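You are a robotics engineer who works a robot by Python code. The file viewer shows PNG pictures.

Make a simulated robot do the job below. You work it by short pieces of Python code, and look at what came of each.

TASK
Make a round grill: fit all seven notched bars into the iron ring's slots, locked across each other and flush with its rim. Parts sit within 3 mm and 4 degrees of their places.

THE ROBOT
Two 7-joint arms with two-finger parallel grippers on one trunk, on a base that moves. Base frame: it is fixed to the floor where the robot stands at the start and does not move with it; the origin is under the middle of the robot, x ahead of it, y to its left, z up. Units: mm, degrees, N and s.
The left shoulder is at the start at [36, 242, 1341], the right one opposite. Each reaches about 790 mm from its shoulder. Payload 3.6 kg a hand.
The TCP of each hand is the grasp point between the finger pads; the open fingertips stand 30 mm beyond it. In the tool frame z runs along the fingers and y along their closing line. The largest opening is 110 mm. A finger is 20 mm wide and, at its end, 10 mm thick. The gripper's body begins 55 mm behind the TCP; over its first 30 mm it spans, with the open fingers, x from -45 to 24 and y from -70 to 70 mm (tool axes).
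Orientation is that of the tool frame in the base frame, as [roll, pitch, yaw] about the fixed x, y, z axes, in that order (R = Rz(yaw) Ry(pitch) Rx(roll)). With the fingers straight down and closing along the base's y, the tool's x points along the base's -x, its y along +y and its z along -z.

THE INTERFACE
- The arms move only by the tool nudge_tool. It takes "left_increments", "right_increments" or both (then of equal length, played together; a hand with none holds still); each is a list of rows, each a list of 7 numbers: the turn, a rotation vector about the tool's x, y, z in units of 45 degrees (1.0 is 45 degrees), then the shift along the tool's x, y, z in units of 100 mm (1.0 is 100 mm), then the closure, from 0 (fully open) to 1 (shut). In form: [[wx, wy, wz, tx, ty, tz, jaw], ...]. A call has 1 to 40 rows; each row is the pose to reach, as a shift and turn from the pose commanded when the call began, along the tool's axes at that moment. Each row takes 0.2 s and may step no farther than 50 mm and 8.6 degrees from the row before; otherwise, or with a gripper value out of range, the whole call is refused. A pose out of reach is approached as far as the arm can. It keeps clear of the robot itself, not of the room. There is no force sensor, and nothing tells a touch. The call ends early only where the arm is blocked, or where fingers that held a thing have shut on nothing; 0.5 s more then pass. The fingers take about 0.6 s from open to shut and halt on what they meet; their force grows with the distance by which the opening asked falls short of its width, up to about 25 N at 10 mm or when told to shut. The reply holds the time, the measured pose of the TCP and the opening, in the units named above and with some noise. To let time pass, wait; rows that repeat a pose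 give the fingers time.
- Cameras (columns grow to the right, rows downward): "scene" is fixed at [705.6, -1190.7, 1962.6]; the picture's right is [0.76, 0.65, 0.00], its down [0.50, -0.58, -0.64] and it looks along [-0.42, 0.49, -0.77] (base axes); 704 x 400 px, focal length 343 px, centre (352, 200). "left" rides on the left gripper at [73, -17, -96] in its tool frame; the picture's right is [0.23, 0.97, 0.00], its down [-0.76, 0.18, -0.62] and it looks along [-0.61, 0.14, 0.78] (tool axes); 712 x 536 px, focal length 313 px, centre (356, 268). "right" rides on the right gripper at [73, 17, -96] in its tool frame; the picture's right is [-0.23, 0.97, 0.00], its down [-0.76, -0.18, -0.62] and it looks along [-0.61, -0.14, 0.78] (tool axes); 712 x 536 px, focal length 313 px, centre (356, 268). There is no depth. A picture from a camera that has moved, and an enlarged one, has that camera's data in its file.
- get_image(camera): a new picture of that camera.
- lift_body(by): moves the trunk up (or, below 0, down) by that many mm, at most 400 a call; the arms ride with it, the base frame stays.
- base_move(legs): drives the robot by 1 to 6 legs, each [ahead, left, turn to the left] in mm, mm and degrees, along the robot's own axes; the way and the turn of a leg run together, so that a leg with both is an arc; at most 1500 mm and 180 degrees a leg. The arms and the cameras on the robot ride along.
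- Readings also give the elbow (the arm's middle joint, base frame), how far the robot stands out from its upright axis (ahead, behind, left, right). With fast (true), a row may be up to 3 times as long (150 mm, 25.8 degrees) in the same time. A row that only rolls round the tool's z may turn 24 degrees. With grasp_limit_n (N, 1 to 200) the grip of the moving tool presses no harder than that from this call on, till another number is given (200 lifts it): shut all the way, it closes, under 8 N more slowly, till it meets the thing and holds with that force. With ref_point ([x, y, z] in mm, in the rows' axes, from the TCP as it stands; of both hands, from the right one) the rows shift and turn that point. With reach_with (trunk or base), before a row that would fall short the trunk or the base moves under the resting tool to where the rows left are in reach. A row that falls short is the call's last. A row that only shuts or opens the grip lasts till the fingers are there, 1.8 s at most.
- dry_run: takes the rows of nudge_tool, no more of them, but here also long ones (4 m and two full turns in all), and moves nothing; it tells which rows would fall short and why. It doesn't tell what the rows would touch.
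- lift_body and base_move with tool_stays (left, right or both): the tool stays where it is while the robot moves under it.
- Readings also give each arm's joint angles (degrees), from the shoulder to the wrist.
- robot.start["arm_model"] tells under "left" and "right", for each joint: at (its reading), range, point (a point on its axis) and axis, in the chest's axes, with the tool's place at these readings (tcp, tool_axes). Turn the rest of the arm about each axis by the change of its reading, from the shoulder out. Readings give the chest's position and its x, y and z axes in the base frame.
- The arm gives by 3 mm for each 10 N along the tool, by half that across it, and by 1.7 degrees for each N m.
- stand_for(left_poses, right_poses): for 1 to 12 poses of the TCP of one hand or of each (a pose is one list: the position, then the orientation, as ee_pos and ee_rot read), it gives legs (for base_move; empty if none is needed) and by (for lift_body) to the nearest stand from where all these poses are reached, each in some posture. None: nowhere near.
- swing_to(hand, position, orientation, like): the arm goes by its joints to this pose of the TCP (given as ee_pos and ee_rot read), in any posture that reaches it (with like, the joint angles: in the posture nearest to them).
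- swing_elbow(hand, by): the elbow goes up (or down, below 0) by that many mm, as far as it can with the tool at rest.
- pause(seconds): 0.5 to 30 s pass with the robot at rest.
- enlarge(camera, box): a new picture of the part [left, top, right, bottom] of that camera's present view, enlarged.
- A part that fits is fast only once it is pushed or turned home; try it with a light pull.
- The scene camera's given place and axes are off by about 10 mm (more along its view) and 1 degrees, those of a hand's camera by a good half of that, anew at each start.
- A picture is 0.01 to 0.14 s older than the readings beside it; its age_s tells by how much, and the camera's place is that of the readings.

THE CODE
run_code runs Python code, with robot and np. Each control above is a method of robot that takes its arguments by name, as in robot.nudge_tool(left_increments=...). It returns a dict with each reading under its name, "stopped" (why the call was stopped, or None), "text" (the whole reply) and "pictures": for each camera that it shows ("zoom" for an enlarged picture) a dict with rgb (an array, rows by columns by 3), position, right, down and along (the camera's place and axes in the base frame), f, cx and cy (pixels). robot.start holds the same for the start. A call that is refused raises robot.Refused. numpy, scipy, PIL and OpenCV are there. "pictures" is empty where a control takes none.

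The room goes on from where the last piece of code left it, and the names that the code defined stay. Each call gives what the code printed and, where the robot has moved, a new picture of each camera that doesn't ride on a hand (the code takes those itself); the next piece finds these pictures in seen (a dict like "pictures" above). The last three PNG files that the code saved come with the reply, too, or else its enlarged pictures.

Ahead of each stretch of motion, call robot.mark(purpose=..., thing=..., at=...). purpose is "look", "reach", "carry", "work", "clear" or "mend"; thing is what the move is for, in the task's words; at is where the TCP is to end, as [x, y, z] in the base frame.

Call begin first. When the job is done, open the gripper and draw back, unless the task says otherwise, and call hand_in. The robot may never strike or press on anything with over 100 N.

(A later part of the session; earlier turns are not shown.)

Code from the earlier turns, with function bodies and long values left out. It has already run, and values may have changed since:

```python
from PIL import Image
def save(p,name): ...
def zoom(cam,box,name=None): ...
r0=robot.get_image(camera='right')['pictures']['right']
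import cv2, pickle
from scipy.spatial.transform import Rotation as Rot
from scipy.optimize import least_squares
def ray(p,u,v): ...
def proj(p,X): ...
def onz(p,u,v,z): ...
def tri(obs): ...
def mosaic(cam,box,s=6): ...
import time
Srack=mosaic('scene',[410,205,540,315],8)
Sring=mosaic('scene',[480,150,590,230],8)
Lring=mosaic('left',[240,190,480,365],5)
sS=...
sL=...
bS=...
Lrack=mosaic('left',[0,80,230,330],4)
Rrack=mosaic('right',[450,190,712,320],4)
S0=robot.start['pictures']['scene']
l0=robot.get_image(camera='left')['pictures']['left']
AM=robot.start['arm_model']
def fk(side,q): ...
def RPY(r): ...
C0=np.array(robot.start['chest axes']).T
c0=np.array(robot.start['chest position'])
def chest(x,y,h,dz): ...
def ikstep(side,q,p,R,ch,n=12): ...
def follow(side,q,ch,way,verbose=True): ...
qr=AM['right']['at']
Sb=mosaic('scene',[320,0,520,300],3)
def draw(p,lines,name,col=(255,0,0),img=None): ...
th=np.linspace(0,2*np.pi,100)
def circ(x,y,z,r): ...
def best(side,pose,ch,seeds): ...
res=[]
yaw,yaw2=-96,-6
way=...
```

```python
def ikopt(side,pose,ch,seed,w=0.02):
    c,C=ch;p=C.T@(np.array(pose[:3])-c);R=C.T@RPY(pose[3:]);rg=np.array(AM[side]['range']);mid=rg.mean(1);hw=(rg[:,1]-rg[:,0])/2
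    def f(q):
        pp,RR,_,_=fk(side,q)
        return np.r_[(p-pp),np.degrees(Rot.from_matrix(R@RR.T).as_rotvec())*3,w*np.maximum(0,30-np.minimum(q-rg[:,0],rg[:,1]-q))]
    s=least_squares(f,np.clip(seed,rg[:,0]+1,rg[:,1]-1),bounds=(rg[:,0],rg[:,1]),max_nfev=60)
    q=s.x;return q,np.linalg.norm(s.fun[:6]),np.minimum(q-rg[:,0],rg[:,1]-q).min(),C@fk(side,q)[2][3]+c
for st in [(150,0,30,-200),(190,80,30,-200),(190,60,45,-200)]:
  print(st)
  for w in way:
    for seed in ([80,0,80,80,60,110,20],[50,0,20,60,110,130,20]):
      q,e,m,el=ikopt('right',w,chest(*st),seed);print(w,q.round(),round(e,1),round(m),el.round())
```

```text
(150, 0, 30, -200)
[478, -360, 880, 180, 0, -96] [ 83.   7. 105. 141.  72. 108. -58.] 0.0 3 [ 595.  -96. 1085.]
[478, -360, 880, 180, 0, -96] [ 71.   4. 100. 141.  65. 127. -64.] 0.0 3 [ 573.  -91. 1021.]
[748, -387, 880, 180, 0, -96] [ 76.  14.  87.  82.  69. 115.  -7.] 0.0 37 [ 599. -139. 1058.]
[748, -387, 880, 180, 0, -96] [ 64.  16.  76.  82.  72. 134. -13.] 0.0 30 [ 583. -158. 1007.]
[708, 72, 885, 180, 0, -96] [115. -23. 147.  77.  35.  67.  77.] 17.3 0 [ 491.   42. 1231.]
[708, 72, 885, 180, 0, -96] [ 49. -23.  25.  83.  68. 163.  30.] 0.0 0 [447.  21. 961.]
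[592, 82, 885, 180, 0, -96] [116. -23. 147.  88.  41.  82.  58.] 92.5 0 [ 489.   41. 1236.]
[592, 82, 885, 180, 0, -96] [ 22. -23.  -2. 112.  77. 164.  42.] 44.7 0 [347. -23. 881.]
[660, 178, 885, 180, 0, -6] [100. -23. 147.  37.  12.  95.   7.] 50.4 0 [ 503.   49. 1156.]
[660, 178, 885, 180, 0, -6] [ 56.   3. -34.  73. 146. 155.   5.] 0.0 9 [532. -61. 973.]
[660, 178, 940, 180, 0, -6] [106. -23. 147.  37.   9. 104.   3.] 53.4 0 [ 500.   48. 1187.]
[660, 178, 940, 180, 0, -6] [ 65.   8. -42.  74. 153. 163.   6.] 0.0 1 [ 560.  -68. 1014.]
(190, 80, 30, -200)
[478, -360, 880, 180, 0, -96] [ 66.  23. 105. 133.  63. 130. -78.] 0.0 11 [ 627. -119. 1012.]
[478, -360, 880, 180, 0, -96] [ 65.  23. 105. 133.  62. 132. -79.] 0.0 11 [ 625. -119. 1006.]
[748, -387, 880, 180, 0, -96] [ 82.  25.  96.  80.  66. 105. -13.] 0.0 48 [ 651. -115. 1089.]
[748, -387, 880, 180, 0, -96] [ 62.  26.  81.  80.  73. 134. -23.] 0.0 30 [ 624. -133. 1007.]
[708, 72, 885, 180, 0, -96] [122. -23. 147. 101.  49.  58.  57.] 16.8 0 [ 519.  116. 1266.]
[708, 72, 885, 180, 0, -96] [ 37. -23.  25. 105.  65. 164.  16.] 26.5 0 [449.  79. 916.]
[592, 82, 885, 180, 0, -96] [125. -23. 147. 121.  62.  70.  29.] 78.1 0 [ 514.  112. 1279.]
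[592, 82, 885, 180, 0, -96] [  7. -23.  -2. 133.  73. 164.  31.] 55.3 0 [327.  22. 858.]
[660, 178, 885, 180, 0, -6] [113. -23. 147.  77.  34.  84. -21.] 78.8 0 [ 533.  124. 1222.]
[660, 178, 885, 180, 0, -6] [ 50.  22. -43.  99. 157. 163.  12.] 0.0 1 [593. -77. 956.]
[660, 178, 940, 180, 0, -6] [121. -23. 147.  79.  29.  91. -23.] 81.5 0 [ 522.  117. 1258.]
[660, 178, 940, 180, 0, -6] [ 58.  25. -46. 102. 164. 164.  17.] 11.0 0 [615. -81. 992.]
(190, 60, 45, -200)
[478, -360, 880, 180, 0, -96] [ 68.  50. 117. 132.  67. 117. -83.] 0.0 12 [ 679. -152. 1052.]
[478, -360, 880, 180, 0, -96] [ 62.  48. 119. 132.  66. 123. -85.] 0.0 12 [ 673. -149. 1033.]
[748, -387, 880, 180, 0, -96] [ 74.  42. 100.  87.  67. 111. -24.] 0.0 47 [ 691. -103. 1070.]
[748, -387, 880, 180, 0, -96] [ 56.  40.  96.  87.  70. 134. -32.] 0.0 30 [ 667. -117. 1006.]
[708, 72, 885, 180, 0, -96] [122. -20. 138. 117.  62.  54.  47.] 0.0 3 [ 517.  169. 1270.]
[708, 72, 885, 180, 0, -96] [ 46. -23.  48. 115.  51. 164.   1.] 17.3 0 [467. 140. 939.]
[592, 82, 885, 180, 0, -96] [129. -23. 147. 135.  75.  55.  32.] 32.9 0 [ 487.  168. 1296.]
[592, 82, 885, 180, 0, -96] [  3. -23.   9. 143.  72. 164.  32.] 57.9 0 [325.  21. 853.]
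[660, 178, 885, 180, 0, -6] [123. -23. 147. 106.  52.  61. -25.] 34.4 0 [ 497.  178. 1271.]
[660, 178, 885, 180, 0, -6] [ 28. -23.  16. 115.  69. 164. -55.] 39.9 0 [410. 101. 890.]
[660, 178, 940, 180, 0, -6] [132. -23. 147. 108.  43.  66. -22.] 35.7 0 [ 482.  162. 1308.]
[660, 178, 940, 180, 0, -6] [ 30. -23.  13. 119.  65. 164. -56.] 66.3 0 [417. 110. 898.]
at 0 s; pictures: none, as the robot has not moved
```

```python
t=time.time()
res=[]
def ways(yaw,yaw2): return [[478,-360,880,180,0,yaw],[748,-387,880,180,0,yaw],[708,72,885,180,0,yaw],[592,82,885,180,0,yaw],[660,178,885,180,0,yaw2],[640,-22,885,180,0,yaw2]]
for st in [(150,-300,-30,-200),(170,-220,-30,-150),(180,-200,-35,-130),(180,-150,-40,-130),(160,-250,-20,-130)]:
  print(st)
  for w in ways(84,174):
      q,e,m,el=ikopt('left',w,chest(*st),[80,20,-90,80,110,-102,60]);print(w,q.round(),round(e,1),round(m),el.round())
for st in [(150,0,30,-200),(190,0,30,-130)]:
  print(st)
  for w in ways(-96,174):
      q,e,m,el=ikopt('right',w,chest(*st),[80,20,-90,80,110,102,0]);print(w,q.round(),round(e,1),round(m),el.round())
print(time.time()-t)
print('leg', tri([(r0,412,105),(l0,203,35)]))
print('leg2', tri([(r0,640,75),(l0,420,118)]))
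print('leg gray', onz(r0,372,107,0), onz(r0,418,176,825))
```

```text
(150, -300, -30, -200)
[478, -360, 880, 180, 0, 84] [  78.   36.  -90.  128.  111. -110.   62.] 0.0 16 [ 609. -102. 1075.]
[748, -387, 880, 180, 0, 84] [  81.   30.  -84.   68.  114. -105.    5.] 0.0 50 [ 610. -133. 1089.]
[708, 72, 885, 180, 0, 84] [  91.   98. -101.   95.  117.  -93.  -42.] 0.0 46 [ 443.  172. 1136.]
[592, 82, 885, 180, 0, 84] [ 79. 118. -96. 120. 112. -85. -39.] 0.0 24 [ 345.  201. 1166.]
[660, 178, 885, 180, 0, 174] [  90.  111. -100.   91.  118.  -92.   31.] 0.0 36 [ 379.  196. 1140.]
[640, -22, 885, 180, 0, 174] [ 86. 100. -97. 119. 112. -93.  72.] 0.0 25 [ 438.  175. 1140.]
(170, -220, -30, -150)
[478, -360, 880, 180, 0, 84] [  72.   20.  -92.  112.  104. -108.   61.] 0.0 32 [ 608. -102. 1085.]
[748, -387, 880, 180, 0, 84] [ 79.  14. -86.  49. 109. -98.  -0.] 0.0 37 [ 606. -139. 1118.]
[708, 72, 885, 180, 0, 84] [ 78.  92. -98. 104. 108. -81. -29.] 0.0 40 [ 494.  234. 1183.]
[592, 82, 885, 180, 0, 84] [  72.  108. -100.  129.   97.  -75.  -22.] 0.0 15 [ 418.  270. 1210.]
[660, 178, 885, 180, 0, 174] [  77.  108. -101.  105.  109.  -75.   42.] 0.0 39 [ 417.  270. 1203.]
[640, -22, 885, 180, 0, 174] [ 78.  87. -99. 123. 100. -84.  87.] 0.0 21 [ 515.  219. 1175.]
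(180, -200, -35, -130)
[478, -360, 880, 180, 0, 84] [  71.   21.  -93.  111.  100. -105.   63.] 0.0 33 [ 626. -113. 1096.]
[748, -387, 880, 180, 0, 84] [ 75.  19. -85.  55. 106. -97.   5.] 0.0 42 [ 630. -128. 1124.]
[708, 72, 885, 180, 0, 84] [ 72.  98. -98. 109. 103. -73. -27.] 0.0 35 [ 518.  242. 1212.]
[592, 82, 885, 180, 0, 84] [  64.  111. -102.  132.   88.  -65.  -18.] 0.0 12 [ 455.  270. 1247.]
[660, 178, 885, 180, 0, 174] [  69.  113. -103.  109.  105.  -64.   42.] 0.0 34 [ 446.  274. 1244.]
[640, -22, 885, 180, 0, 174] [  77.   91. -104.  127.   94.  -79.   91.] 0.0 17 [ 545.  222. 1198.]
(180, -150, -40, -130)
[478, -360, 880, 180, 0, 84] [  73.   19.  -94.  104.  101. -102.   63.] 0.0 40 [ 629. -116. 1106.]
[748, -387, 880, 180, 0, 84] [ 76.  17. -84.  48. 107. -96.   4.] 0.0 40 [ 630. -129. 1127.]
[708, 72, 885, 180, 0, 84] [  73.  100. -100.  114.  101.  -73.  -19.] 0.0 30 [ 546.  267. 1215.]
[592, 82, 885, 180, 0, 84] [  63.  111. -102.  137.   83.  -65.   -6.] 0.0 7 [ 498.  293. 1249.]
[660, 178, 885, 180, 0, 174] [  69.  117. -105.  116.  100.  -63.   52.] 0.0 28 [ 468.  306. 1250.]
[640, -22, 885, 180, 0, 174] [  89.   90. -117.  129.   92.  -79.  100.] 0.0 15 [ 584.  235. 1197.]
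(160, -250, -20, -130)
[478, -360, 880, 180, 0, 84] [  72.   15.  -95.  106.  101. -105.   50.] 0.0 38 [ 565.  -85. 1099.]
[748, -387, 880, 180, 0, 84] [ 78. -11. -85.  11. 107. -92. -26.] 1.6 9 [ 521. -217. 1138.]
[708, 72, 885, 180, 0, 84] [ 70.  75. -87.  90. 108. -84. -36.] 0.0 54 [ 471.  208. 1171.]
[592, 82, 885, 180, 0, 84] [ 72.  92. -98. 117.  99. -77. -27.] 0.0 27 [ 397.  255. 1202.]
[660, 178, 885, 180, 0, 174] [ 73.  90. -96.  92. 110. -76.  38.] 0.0 51 [ 408.  250. 1199.]
[640, -22, 885, 180, 0, 174] [ 77.  73. -98. 111. 101. -84.  79.] 0.0 33 [ 483.  199. 1176.]
(150, 0, 30, -200)
[478, -360, 880, 180, 0, -96] [-42.  24.  64. 142. 164. 164.  39.] 7.9 0 [ 220. -415.  938.]
[748, -387, 880, 180, 0, -96] [ 14.  50.  30.  82. 149. 159.  28.] 0.0 5 [ 480. -375.  961.]
[708, 72, 885, 180, 0, -96] [ 49. -23.  25.  83.  68. 163.  30.] 0.0 0 [447.  21. 961.]
[592, 82, 885, 180, 0, -96] [ 22. -23.  -2. 112.  77. 164.  42.] 44.7 0 [347. -23. 881.]
[660, 178, 885, 180, 0, 174] [  58.    7.  -40.   73.  159.  149. -166.] 0.0 5 [545. -71. 983.]
[640, -22, 885, 180, 0, 174] [  39.   39.  -32.  113.  164.  162. -172.] 3.1 0 [ 542. -267.  955.]
(190, 0, 30, -130)
[478, -360, 880, 180, 0, -96] [-37.   6.  61. 140. 153. 157.  26.] 0.0 4 [ 211. -330.  963.]
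[748, -387, 880, 180, 0, -96] [  7.  37.  40.  88. 143. 152.  26.] 0.0 12 [ 478. -345.  975.]
[708, 72, 885, 180, 0, -96] [ 35. -20.  15.  88.  88. 153.  46.] 0.0 3 [449. -12. 977.]
[592, 82, 885, 180, 0, -96] [ 14. -23.  -4. 111.  80. 164.  46.] 14.5 0 [353. -41. 936.]
[660, 178, 885, 180, 0, 174] [  46.    3.  -38.   77.  153.  142. -161.] 0.0 11 [ 543.  -76. 1000.]
[640, -22, 885, 180, 0, 174] [  25.   35.  -29.  116.  164.  150. -164.] 0.0 0 [ 535. -274.  979.]
1.4922277927398682
leg (array([ 429.83528416, -503.33653828,   -3.49477365]), [2.175590109166463, 2.1755901091664156])
leg2 (array([511.08841158, 275.63270448,  -5.40394706]), [2.247839172909763, 2.2478391729097407])
leg gray [ 400.42290367 -645.69733846    0.        ] [ 333.86823376 -600.49970616  825.        ]
at 0 s; pictures: none, as the robot has not moved
```

```python
for i in range(3):
    r=robot.get_image(camera='left');print({k:v for k,v in r.items() if k!='pictures'},{k:v for k,v in r['pictures']['left'].items() if k!='rgb'})
r=robot.dry_run(left_increments=[[0,0,0,0,0,0.1,0]]);print({k:v for k,v in r.items() if k!='pictures'})
Sh=mosaic('scene',[455,50,520,130],8);save(Sh,'a.png')
Sh2=mosaic('scene',[315,140,375,215],8);save(Sh2,'b.png')
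L0=mosaic('left',[0,0,712,400],3);save(L0,'c.png')
```

```text
{'stopped': None, 'text': 'taken', 'taken': ''} {'position': array([ 276.4,  -28.7, 1272.8]), 'right': array([-0.227 ,  0.9739,  0.0017]), 'down': array([0.7612, 0.1763, 0.6241]), 'along': array([ 0.6075,  0.1429, -0.7814]), 'f': 313.1, 'cx': 356.0, 'cy': 268.0, 'age_s': 0.054}
{'stopped': None, 'text': 'taken', 'taken': ''} {'position': array([ 276.4,  -28.7, 1272.8]), 'right': array([-0.227 ,  0.9739,  0.0017]), 'down': array([0.7612, 0.1763, 0.6241]), 'along': array([ 0.6075,  0.1429, -0.7814]), 'f': 313.1, 'cx': 356.0, 'cy': 268.0, 'age_s': 0.054}
{'stopped': None, 'text': 'taken', 'taken': ''} {'position': array([ 276.4,  -28.7, 1272.8]), 'right': array([-0.227 ,  0.9739,  0.0017]), 'down': array([0.7612, 0.1763, 0.6241]), 'along': array([ 0.6075,  0.1429, -0.7814]), 'f': 313.1, 'cx': 356.0, 'cy': 268.0, 'age_s': 0.054}
{'stopped': None, 'text': 'every row is in reach', 'every row is in reach': ''}
at 0 s; pictures: scene, a.png, b.png
```

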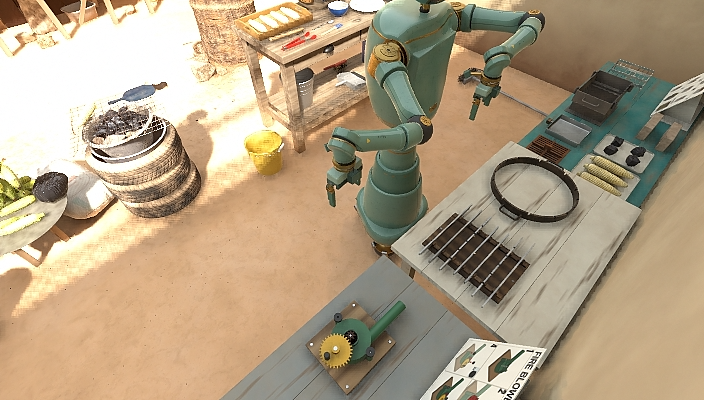

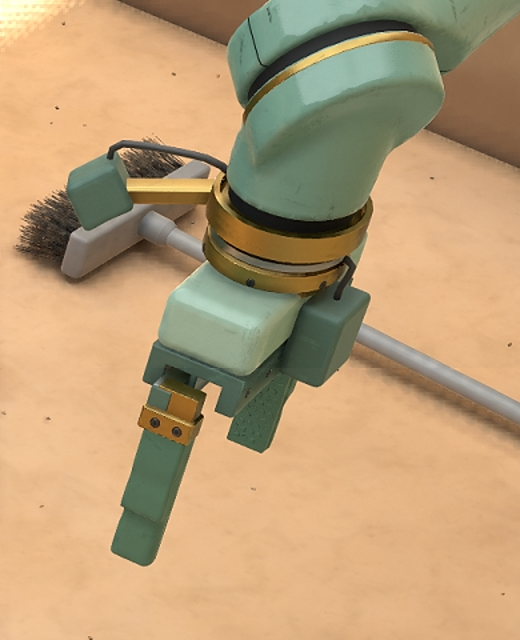

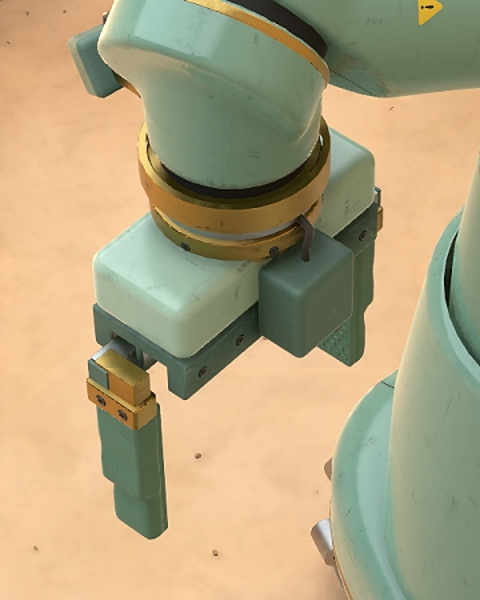

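```python
LOG=[]
def rd(r,show=True):
    global last
    last={k:v for k,v in r.items() if k not in('pictures',)};LOG.append(last)
    if show: print({k:last[k] for k in('stopped','clock','left_ee_pos','left_ee_rot','left_opening','left_joint angles','left_elbow','robot x, y, heading','chest position') if k in last})
    return r
robot.mark(purpose='reach',thing='first notched bar (notches up)',at=[570,-367,880])
r=rd(robot.base_move(legs=[[223.7,-170.4,-30]]));print(r['text'])
def snap():
    p=robot.get_image(camera='left')['pictures']['left'];p['tcp']=np.array(last['left_ee_pos']);p['rot']=np.array(last['left_ee_rot']);p['open']=last['left_opening'];return p
def tag(p):
    p['tcp']=np.array(last['left_ee_pos']);p['rot']=np.array(last['left_ee_rot']);p['open']=last['left_opening'];return p
l1=snap();print(RPY(l1['rot']).T@(l1['position']-l1['tcp']))
L1=tag(mosaic('left',[0,0,712,400],3));save(l1,'a.png')
```

```text
{'stopped': None, 'clock': 3.5, 'left_ee_pos': [468.1, -403.2, 1176.7], 'left_ee_rot': [179.8, 0.0, 150.3], 'left_opening': 110.0, 'left_joint angles': [101.5, 11.9, -94.2, 107.4, 129.8, -102.8, 127.0], 'left_elbow': [605.4, -151.0, 1388.9], 'robot x, y, heading': [170.1, -215.8, -29.7], 'chest position': [184.6, -226.7, 1341.8]}
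clock: 3.5
left_ee_pos: [468.1, -403.2, 1176.7]
left_ee_rot: [179.8, 0.0, 150.3]
left_opening: 110.0
left_joint angles: [101.5, 11.9, -94.2, 107.4, 129.8, -102.8, 127.0]
left_elbow: [605.4, -151.0, 1388.9]
right_ee_pos: [29.7, -902.5, 1158.2]
right_ee_rot: [-179.9, -0.1, 150.1]
right_opening: 109.9
right_joint angles: [76.2, 24.4, 79.3, 92.1, 52.8, 137.4, 15.2]
right_elbow: [234.1, -710.9, 1271.7]
trunk travel left (down, up): [-455.0, 308.0]
robot x, y, heading: [170.1, -215.8, -29.7]
stands out: [417.0, 306.0, 331.0, 734.0]
chest position: [184.6, -226.7, 1341.8]
chest axes: [[0.8662, -0.4977, -0.0453], [0.4982, 0.8671, 0.0006], [0.039, -0.0231, 0.999]]
[ 72.06460944 -16.02268598 -94.7565069 ]
at 3 s; pictures: scene, a.png
```

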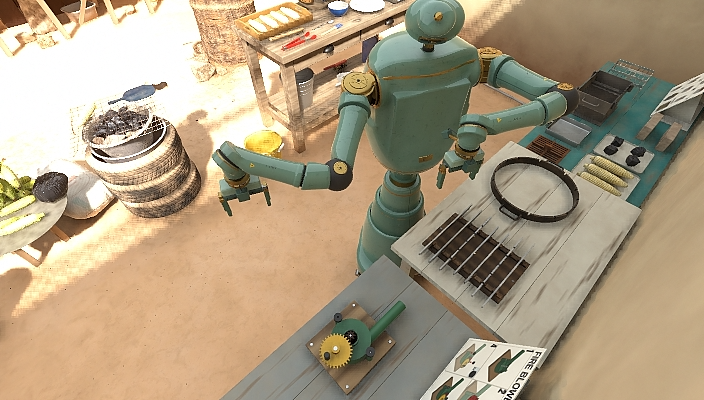

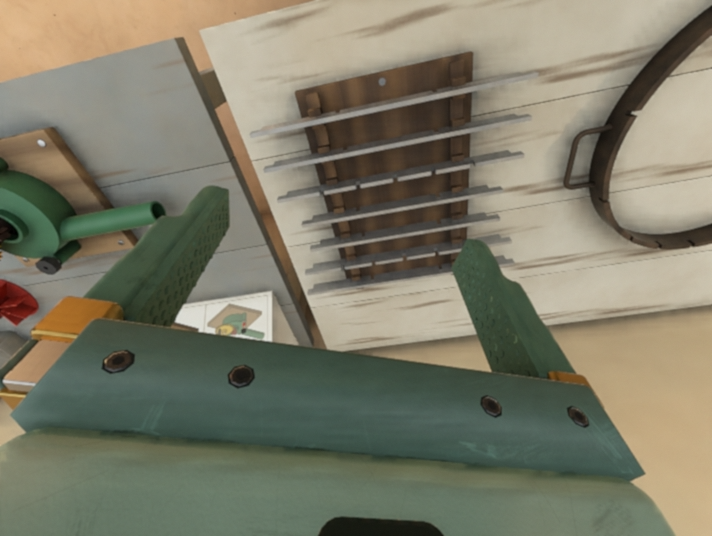

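```python
CAMP=np.array([73.,-17,-96])
def camR(p): return np.c_[p['right'],p['down'],p['along']]
print(l0['position'],l1['position'])
print(RPY(l1['rot']).T@camR(l1)); print(RPY(robot.start['left_ee_rot']).T@camR(l0))
S1=mosaic('scene',[425,110,500,200],8)
r=rd(robot.lift_body(by=-150));print(r['text'])
l2=snap();print(l2['position'],RPY(l2['rot']).T@(l2['position']-l2['tcp']));print(RPY(l2['rot']).T@camR(l2));print(camR(l1),camR(l2))
L2=tag(mosaic('left',[0,0,712,400],3));save(l2,'a.png')
```

```text
[ 276.4  -28.7 1272.8] [ 397.4 -381.7 1271.4]
[[ 0.22499248 -0.7624802  -0.60671448]
 [ 0.974316    0.17794033  0.13772111]
 [ 0.00300102 -0.62208266  0.78288551]]
[[ 0.22700262 -0.76010958 -0.60886287]
 [ 0.97389624  0.17520815  0.14426173]
 [-0.00300358 -0.62573434  0.78008793]]
{'stopped': None, 'clock': 5.9, 'left_ee_pos': [466.9, -401.4, 1026.8], 'left_ee_rot': [180.0, 0.0, 150.1], 'left_opening': 110.0, 'left_joint angles': [124.6, 8.3, -109.0, 114.2, 131.9, -79.2, 120.1], 'left_elbow': [606.8, -168.8, 1320.8], 'robot x, y, heading': [170.0, -215.6, -29.7], 'chest position': [216.0, -243.9, 1193.7]}
clock: 5.9
left_ee_pos: [466.9, -401.4, 1026.8]
left_ee_rot: [180.0, 0.0, 150.1]
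left_opening: 110.0
left_joint angles: [124.6, 8.3, -109.0, 114.2, 131.9, -79.2, 120.1]
left_elbow: [606.8, -168.8, 1320.8]
right_ee_pos: [29.8, -901.3, 1010.1]
right_ee_rot: [-179.9, 0.1, 150.1]
right_opening: 109.9
right_joint angles: [85.4, 26.2, 82.3, 95.8, 52.5, 131.5, 12.2]
right_elbow: [256.5, -737.3, 1131.9]
trunk travel left (down, up): [-305.0, 458.0]
robot x, y, heading: [170.0, -215.6, -29.7]
stands out: [427.0, 307.0, 328.0, 733.0]
chest position: [216.0, -243.9, 1193.7]
chest axes: [[0.8583, -0.493, -0.1422], [0.4981, 0.8671, 0.0002], [0.1233, -0.071, 0.9898]]
[ 396.7 -380.5 1122.6] [ 71.27454554 -16.87569728 -95.8       ]
[[ 2.29061806e-01 -7.61116465e-01 -6.06814331e-01]
 [ 9.73490210e-01  1.78922376e-01  1.43142196e-01]
 [-3.00000000e-04 -6.23400000e-01  7.81900000e-01]]
[[ 2.873e-01  7.494e-01  5.966e-01]
 [ 9.578e-01 -2.251e-01 -1.786e-01]
 [ 4.000e-04  6.227e-01 -7.824e-01]] [[ 2.867e-01  7.490e-01  5.974e-01]
 [ 9.581e-01 -2.243e-01 -1.784e-01]
 [ 3.000e-04  6.234e-01 -7.819e-01]]
at 6 s; pictures: scene, a.png
```

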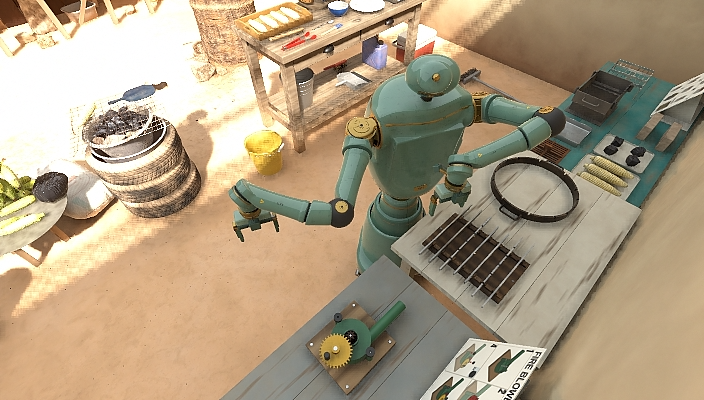

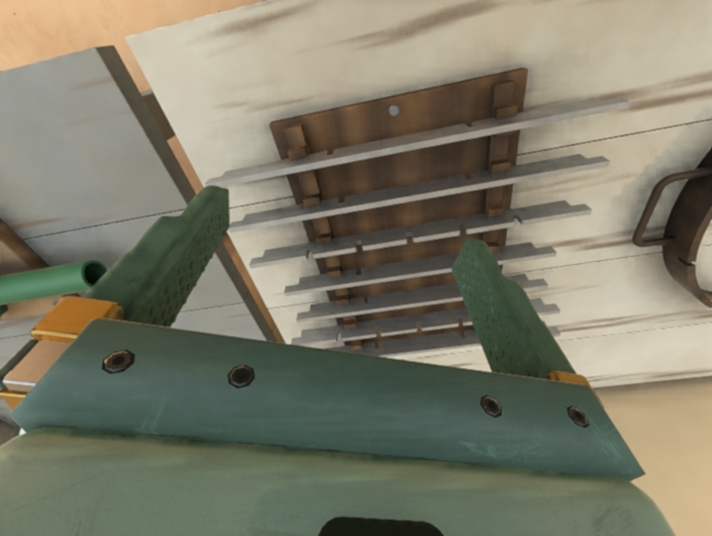

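```python
def crop(p,box,k=1):
    x0,y0,x1,y1=[int(v) for v in box];q=dict(p);im=p['rgb'][y0:y1,x0:x1]
    if k!=1: im=cv2.resize(im,None,fx=k,fy=k,interpolation=cv2.INTER_CUBIC)
    q.update(rgb=np.ascontiguousarray(im),f=p['f']*k,cx=(p['cx']-x0)*k,cy=(p['cy']-y0)*k);return q
L1c=crop(L1,[720,130,1650,900],1.3);save(L1c,'a.png')
L2a=tag(mosaic('left',[195,90,420,360],5));save(L2a,'b.png')
L2b=tag(mosaic('left',[400,60,640,340],5));save(L2b,'c.png')
S2=tag(mosaic('scene',[415,140,490,225],8))
```

```text
at 6 s; pictures: a.png, b.png, c.png
```

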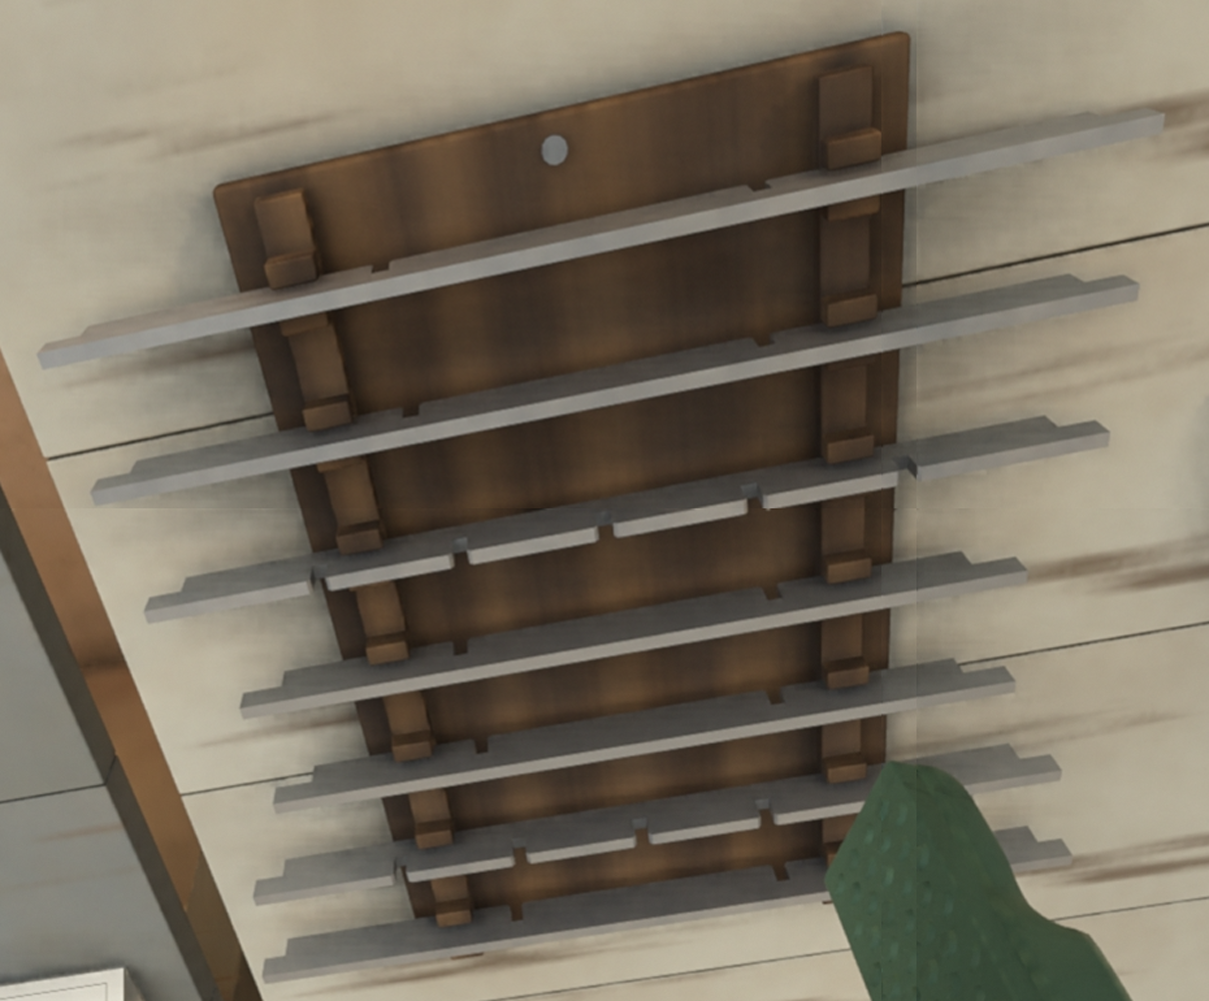

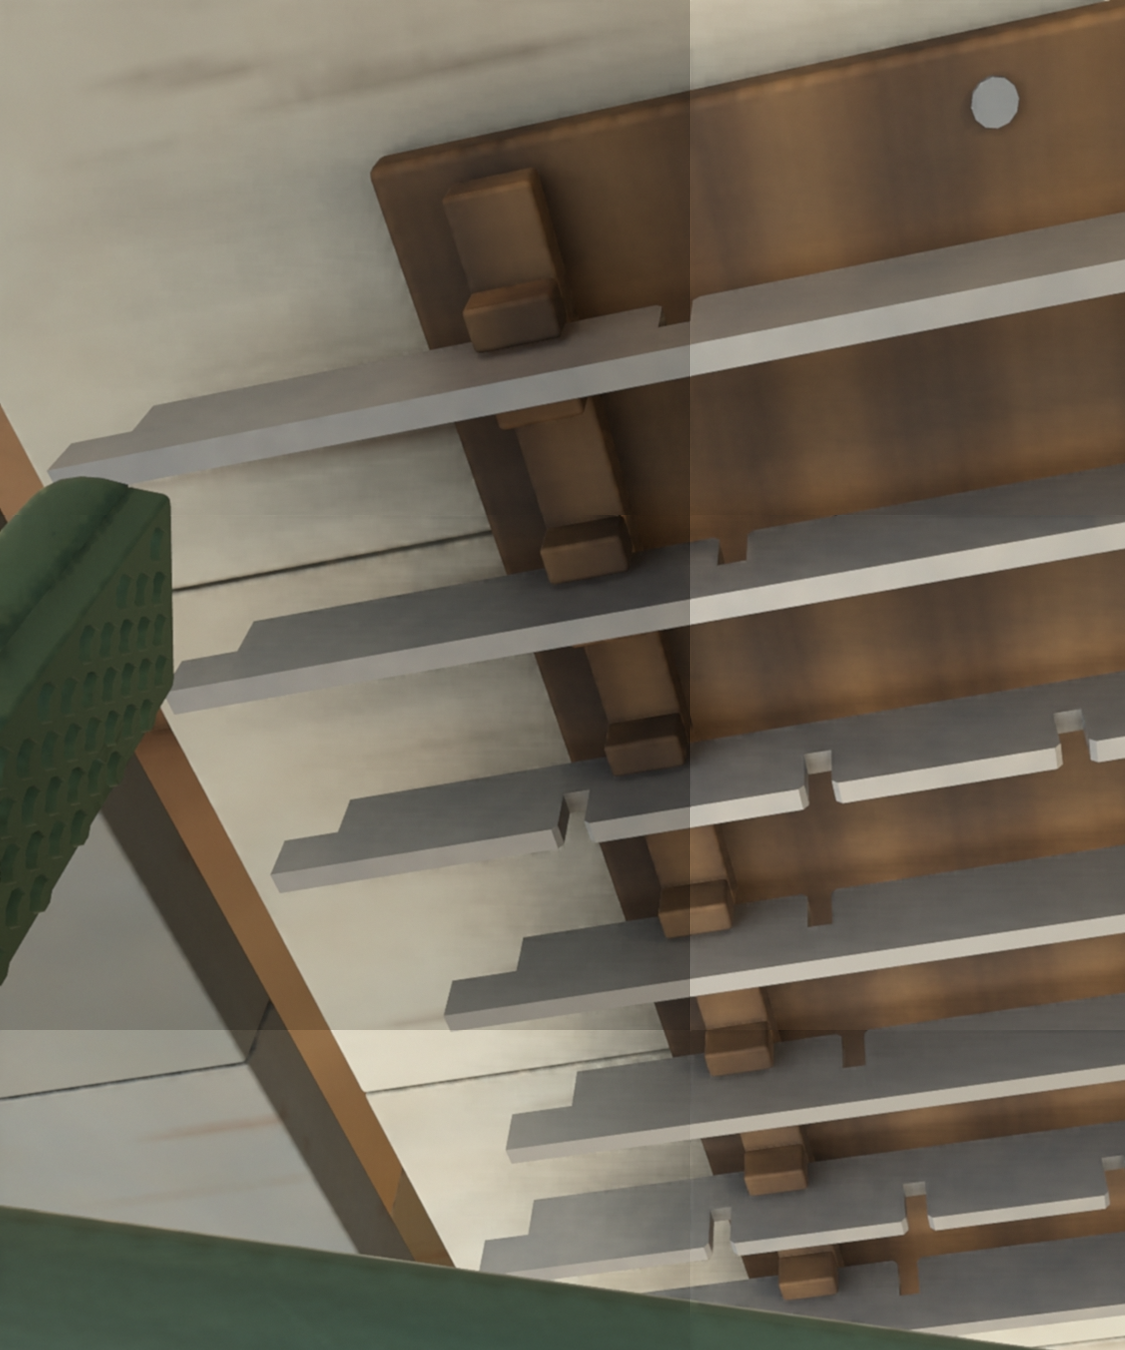

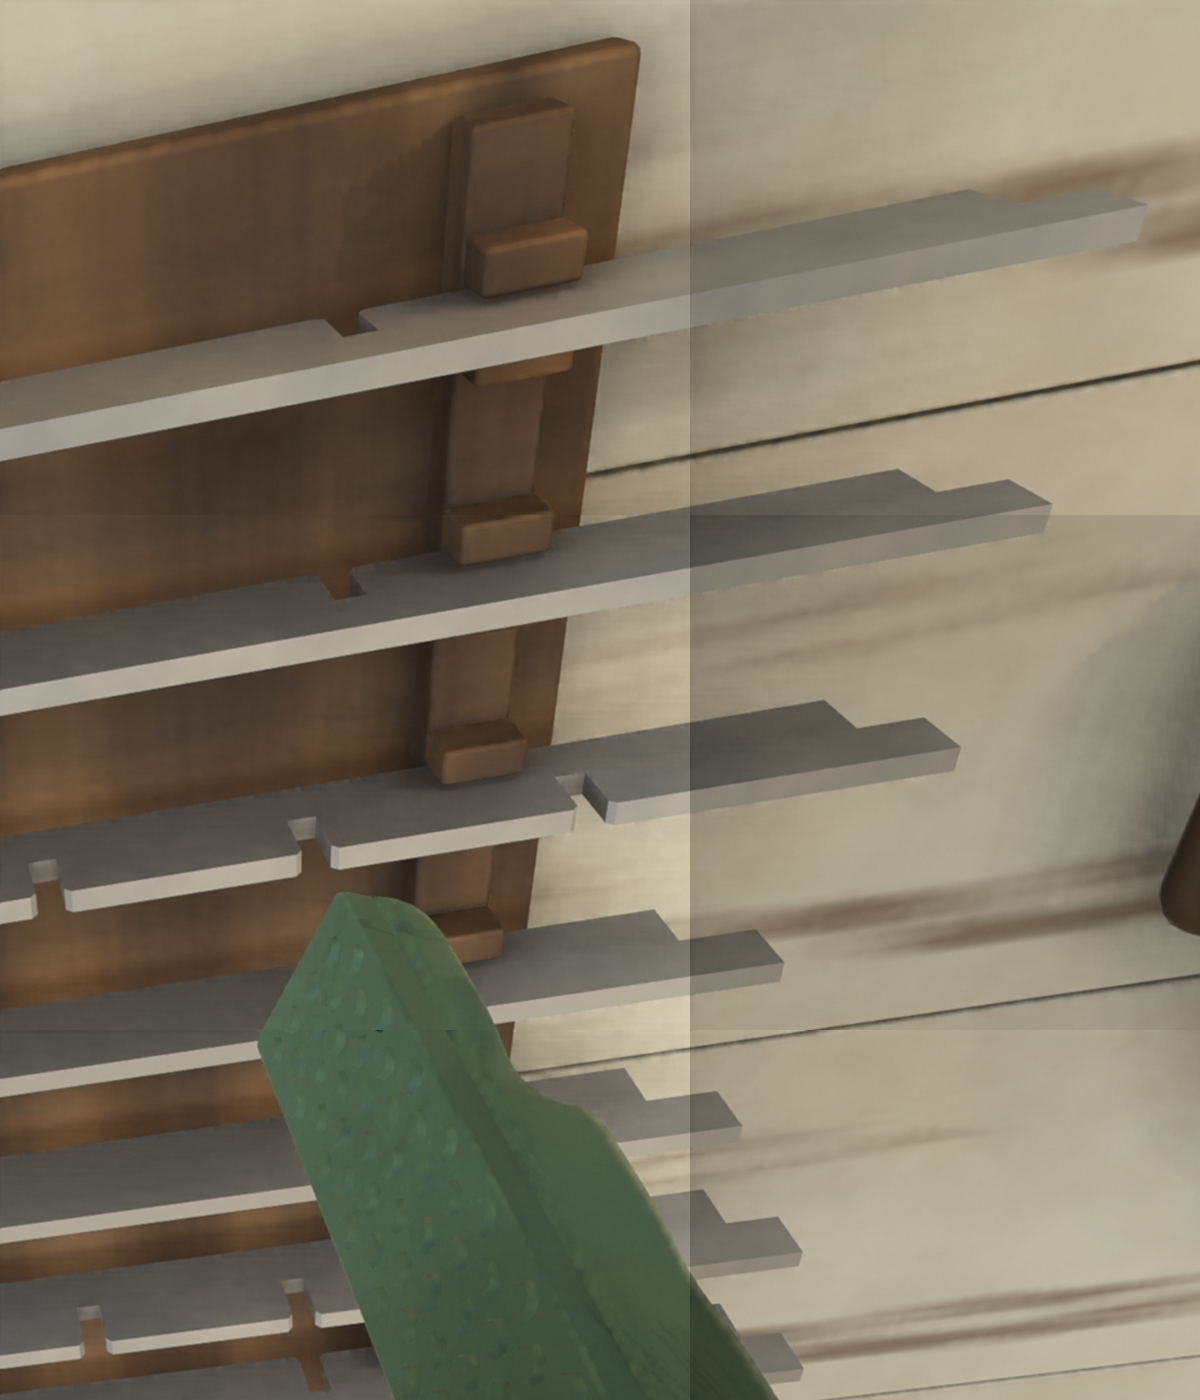

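```python
for p in (Srack,Sring,S0,S1,S2,Sh,Sh2): p['cam']='S'
for p,v in ((Lring,0),(Lrack,0),(L0,0),(l0,0),(L1,1),(L1c,1),(l1,1),(L2,2),(L2a,2),(L2b,2),(l2,2)): p['cam']='L';p['view']=v
Rrack['cam']='R'
Mc=Rot.from_matrix(np.array([RPY(robot.start['left_ee_rot']).T@camR(l0),RPY(l1['rot']).T@camR(l1),RPY(l2['rot']).T@camR(l2)])).mean().as_matrix()
print(Mc)
CAMP=np.array([72.6,-17,-95.7])
par=dict(S=np.zeros(6),L=np.zeros(6),R=np.zeros(6),bz=np.array([862.]),T=np.array([6.]),H=np.array([10.,20.]),screw=np.array([464.,-366,830]),
  ring=np.array([650.,78,868,-5]),rdim=np.array([170.,180,58,50]),fx=np.array([9.,30]))
Ls=[341,341,338,294,294,338,358]
for i in range(7): par['b%d'%i]=np.array([483+45*i,-362-4.6*i,84,Ls[i],14.])
def cal(p,P=None):
    P=P or par;c=P[p['cam']];R=Rot.from_matrix(camR(p)).as_matrix();q=dict(p)
    k='v%s'%p.get('view')
    if k in P: c=c+P[k]
    q['position']=p['position']+R@c[:3];R=R@Rot.from_rotvec(np.radians(c[3:])).as_matrix()
    q['right'],q['down'],q['along']=R.T;return q
def toolpose(p):
    R=Rot.from_matrix(camR(p)).as_matrix()@Mc.T;return p['position']-R@CAMP,R
def barpt(P,i,sg,kind):
    b=P['b%d'%i];a=np.radians(b[2]);u=np.array([np.cos(a),np.sin(a),0]);w=np.array([np.sin(a),-np.cos(a),0]);T=P['T'][0];h,H=P['H']
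    s,t,z={'tn':(b[3]/2,-T/2,0),'tf':(b[3]/2,T/2,0),'tc':(b[3]/2,0,0),'tb':(b[3]/2,-T/2,-h),'in':(b[3]/2-b[4],-T/2,-h),'sb':(b[3]/2-b[4],-T/2,-H)}[kind]
    return np.array([b[0],b[1],P['bz'][0]+z])+sg*s*u+t*w
def ring2w(P,X):
    return np.asarray(X)@RPY([0,0,P['ring'][3]]).T+P['ring'][:3]
def slotpt(P,k):
    ri,ro,a,b=P['rdim'][:4];rm=(ri+ro)/2
    if k<5: y=(k-2)*b;x=-np.sqrt(rm**2-y*y)
    elif k<7: x=(-a,a)[k-5];y=np.sqrt(rm**2-x*x)
    elif k<12: y=(9-k)*b;x=np.sqrt(rm**2-y*y)
    else: x=(a,-a)[k-12];y=-np.sqrt(rm**2-x*x)
    return ring2w(P,[x,y,0])
OBS=[]
def ob(p,fn,uv,s): OBS.append((p,fn,np.array(uv,float)+0.5,s))
def obb(p,i,sg,s=1.5,**k):
    for kind,uv in k.items():
        kind=kind.rstrip('_');ob(p,lambda P,i=i,sg=sg,kind=kind:barpt(P,i,sg,kind),uv,s)
obb(L2a,0,-1,tn=(47,471),tb=(71,443),sb=(153,406),in_=(133,431))
obb(L2a,1,-1,tf=(174,714),tb=(182,661),sb=(254,622),in_=(237,652))
obb(L2a,2,-1,tn=(271,874),tf=(279,893),tb=(285,841),in_=(338,832),sb=(350,800))
obb(L2a,3,-1,tn=(444,1014),tf=(450,1031),tb=(453,981),in_=(517,971),sb=(524,938))
obb(L2a,4,-1,tn=(506,1149),tf=(511,1163),tb=(513,1115),in_=(572,1106),sb=(577,1072))
obb(L2a,5,-1,tb=(485,1241),in_=(528,1235),sb=(534,1201))
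obb(L2b,0,1,tn=(1146,205),tf=(1138,238),tb=(1099,192),sb=(971,190))
obb(L2b,1,1,tn=(1051,504),tf=(1045,531),tb=(1009,480),in_=(937,492),sb=(899,469))
obb(L2b,2,1,tn=(960,746),tf=(955,769),tb=(924,718),in_=(857,728),sb=(825,701))
obb(L2b,3,1,tn=(783,962),tf=(780,980),tb=(755,930),in_=(679,941),sb=(655,910))
obb(L2b,4,1,tn=(741,1125),tf=(738,1141),tb=(717,1091),in_=(647,1100),sb=(625,1068))
obb(L2b,5,1,tn=(802,1251),tf=(799,1265),tb=(779,1217),in_=(725,1224),sb=(703,1190))
obb(L2b,6,1,tn=(803,1367),tf=(800,1380),tb=(781,1333))
for i,(a,b,c,d) in enumerate([((44,367),(1162,132),(38,353),(1164,116)),((97,505),(1136,299),(92,493),(1138,285)),((149,622),(1107,445),(145,611),(1109,433)),((244,718),(1026,582),(241,708),(1027,571)),((277,810),(1013,691),(274,801),(1015,682)),((257,904),(1058,779),(254,895),(1060,771)),((266,982),(1070,863),(263,974),(1072,856))]):
    obb(L1c,i,-1,tf=a,tn=c);obb(L1c,i,1,tf=b,tn=d)
for i,(a,b) in enumerate(bS):
    obb(Srack,i,-1,tc=a)
    if i: obb(Srack,i,1,tc=b)
obb(Lrack,0,1,tn=(815,417),sb=(794,391));obb(Lrack,5,1,tn=(789,876));obb(Lrack,6,1,tn=(807,945),tb=(807,930),sb=(795,909))
for p,uv in ((Srack,(250,187)),(Lrack,(292,174)),(L1c,(554,150)),(L2a,(995,102))): ob(p,lambda P:P['screw'],uv,1)
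for k in range(14):
    ob(Sring,lambda P,k=k:slotpt(P,k),sS[k],2.5);ob(Lring,lambda P,k=k:slotpt(P,k),sL[k],4)
def toolpt(p,X):
    t,R=toolpose(p);return t+np.asarray(X)@R.T
for p,sx,sy,uv in ((L2a,1,-1,(168,497)),(L2a,-1,-1,(172,685)),(L2b,1,1,(342,893)),(L2b,-1,1,(259,1045))):
    ob(p,lambda P,p=p,sx=sx,sy=sy:toolpt(p,[sx*P['fx'][0],55*sy,P['fx'][1]]),uv,8)
PRI=dict(S=(np.zeros(6),[8,8,15,.8,.8,.8]),L=(np.zeros(6),[4,4,6,.5,.5,.5]),fx=(np.array([9.5,29.5]),[1,1]),rdim=(np.array([170.,180,58,50]),[10,10,10,10]))
def solve(keys,resf,P0=None,loss='soft_l1',show=True):
    P0=P0 or par;sz=[len(P0[k]) for k in keys];x0=np.concatenate([P0[k] for k in keys])
    def un(x):
        P=dict(P0);i=0
        for k,n in zip(keys,sz): P[k]=x[i:i+n];i+=n
        return P
    def f(x):
        P=un(x);return np.concatenate([resf(P)]+[(P[k]-PRI[k][0])/PRI[k][1] for k in keys if k in PRI])
    s=least_squares(f,x0,loss=loss,x_scale='jac');P=un(s.x);sd=un(np.sqrt(np.diag(np.linalg.pinv(s.jac.T@s.jac))))
    if show:
        print('rms',np.sqrt(np.mean(s.fun**2)).round(2),len(s.fun))
        for k in keys: print(k,P[k].round(2),'+-',sd[k].round(2))
    return P
def respts(P):
    cache={};out=[]
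    for p,fn,uv,s in OBS:
        if id(p) not in cache: cache[id(p)]=cal(p,P)
        out.append((proj(cache[id(p)],fn(P))[0]-uv)/s)
    return np.concatenate(out)
np.set_printoptions(suppress=True,linewidth=160)
keys=['S','L','bz','T','H','screw','ring','rdim','fx']+['b%d'%i for i in range(7)]
par=solve(keys,respts)
rr=respts(par).reshape(-1,2)
for o,e in zip(OBS,rr):
    if np.abs(e).max()>2: print(o[0]['cam'],o[0].get('view'),o[2],(e*o[3]).round(1))
```

```text
[[ 2.27015167e-01 -7.61230347e-01 -6.07447507e-01]
 [ 9.73891216e-01  1.77368041e-01  1.41691488e-01]
 [-1.18086383e-04 -6.23753907e-01  7.81620783e-01]]
code16:28: RuntimeWarning: invalid value encountered in sqrt
  if k<5: y=(k-2)*b;x=-np.sqrt(rm**2-y*y)
code16:30: RuntimeWarning: invalid value encountered in sqrt
  elif k<12: y=(9-k)*b;x=np.sqrt(rm**2-y*y)
rms 1.07 300
S [ 1.71 -7.07 -9.33 -0.7  -0.46 -0.12] +- [2.99 4.39 3.93 0.17 0.14 0.11]
L [ 1.15 -3.64 -4.13 -0.01  0.35  0.18] +- [0.67 0.8  1.82 0.06 0.06 0.05]
bz [863.34] +- [1.96]
T [4.64] +- [0.13]
H [11.52 23.4 ] +- [0.15 0.2 ]
screw [ 460.71 -362.29  830.82] +- [1.17 0.63 2.18]
ring [656.32  85.39 855.47  -5.68] +- [1.6  1.19 2.22 0.14]
rdim [168.65 178.65  60.29  52.08] +- [7.18 7.18 0.57 0.3 ]
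fx [ 9.66 29.55] +- [0.48 0.99]
b0 [ 482.58 -364.24   84.24  343.46   11.67] +- [1.13 0.64 0.07 0.61 0.22]
b1 [ 528.25 -368.97   84.3   343.05   11.6 ] +- [1.19 0.68 0.07 0.62 0.2 ]
b2 [ 573.73 -373.55   84.29  337.87   12.07] +- [1.25 0.72 0.07 0.63 0.2 ]
b3 [ 619.34 -378.08   84.27  293.3    15.44] +- [1.32 0.75 0.08 0.58 0.22]
b4 [ 664.8  -382.6    84.24  293.17   15.3 ] +- [1.41 0.8  0.09 0.61 0.23]
b5 [ 710.37 -387.24   84.27  337.66   12.28] +- [1.49 0.85 0.09 0.75 0.28]
b6 [ 755.81 -391.6    84.21  356.34    9.57] +- [1.56 0.93 0.11 0.8  0.85]
L 0 [815.5 417.5] [-13.1  11.1]
L 0 [789.5 876.5] [-10.5   0.8]
L 0 [807.5 945.5] [-9.5  2. ]
S None [107.5 240.5] [6.1 1.2]
at 6 s; pictures: none, as the robot has not moved
```

```python
from scipy.interpolate import PchipInterpolator
NV=[2]
def here():
    p=robot.get_image(camera='left')['pictures']['left'];return toolpose(p)
def show_pose(t,R): return t.round(2),Rot.from_matrix(R).as_euler('xyz',degrees=True).round(2)
def jaw(op): return float(np.clip(1-op/110,0,1))
def mkrows(t0,R0,pts,Rs,jaws):
    return [list(map(float,np.r_[np.degrees(Rot.from_matrix(R0.T@R).as_rotvec())/45,R0.T@(p-t0)/100,j])) for p,R,j in zip(pts,Rs,jaws)]
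def ease(n): 
    s=np.arange(1,n+1)/n;return s*s*(3-2*s)
def goto(p1,R1,j0,j1=None,step=40,n=None,start=None,dry=False,hold=0,**kw):
    t0,R0=start or here();p1=np.array(p1,float);j1=j0 if j1 is None else j1
    rv=Rot.from_matrix(R1@R0.T).as_rotvec()
    n=n or int(max(2,np.ceil(1.5*np.linalg.norm(p1-t0)/step),np.ceil(1.5*np.degrees(np.linalg.norm(rv))/8.3)))
    s=np.r_[ease(n),np.ones(hold)]
    rows=mkrows(t0,R0,[t0+(p1-t0)*k for k in s],[Rot.from_rotvec(rv*k).as_matrix()@R0 for k in s],[j0+(j1-j0)*k for k in s])
    if dry: return robot.dry_run(left_increments=rows)['text']
    r=rd(robot.nudge_tool(left_increments=rows,**kw));print('cam-derived',*show_pose(*here()));return r
def D(yaw): return RPY([180,0,yaw])
def lview(box=[0,0,712,400],s=3,new=True):
    if new: NV[0]+=1
    p=tag(mosaic('left',box,s));p['cam']='L';p['view']=NV[0];return p
def sview(box,s=8):
    p=tag(mosaic('scene',box,s));p['cam']='S';p['tool']=here();return p
t0,R0=here()
W=[([574,-374,928],84.3),([574,-374,874],84.3),([574,-374,930],84.3),([596,91,930],84.3),([596,91,860],84.3),([596,91,930],84.3),([756,-392,930],84.3),([756,-392,870],84.3),([756,-392,930],84.3),([667,189,930],174.3),([667,189,860],174.3),([646,-18,860],174.3),([482,-364,874],84.3)]
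print(robot.dry_run(left_increments=mkrows(t0,R0,[np.array(w[0]) for w in W],[D(w[1]) for w in W],[0.7]*len(W)))['text'])
robot.mark(purpose='reach',thing='first notched bar (notches up)',at=[574,-374,874])
r=goto([573.7,-373.6,925],D(84.3),0,jaw(28))
print(r['pictures'].keys())
L3=lview();save(crop(L3,[0,0,2136,1200],0.6),'a.png')
S3=sview([430,190,530,290]);save(S3,'b.png')
```

```text
every row is in reach
{'stopped': None, 'clock': 9.3, 'left_ee_pos': [573.0, -374.0, 926.5], 'left_ee_rot': [-179.8, 0.0, 84.3], 'left_opening': 29.3, 'left_joint angles': [100.5, 23.3, -106.4, 107.4, 113.7, -88.8, 44.4], 'left_elbow': [661.0, -108.5, 1193.8], 'robot x, y, heading': [170.0, -215.7, -29.7], 'chest position': [216.5, -244.2, 1193.6]}
cam-derived [ 573.49 -372.69  925.78] [-179.68   -0.1    84.37]
dict_keys([])
at 9 s; pictures: scene, a.png, b.png
```

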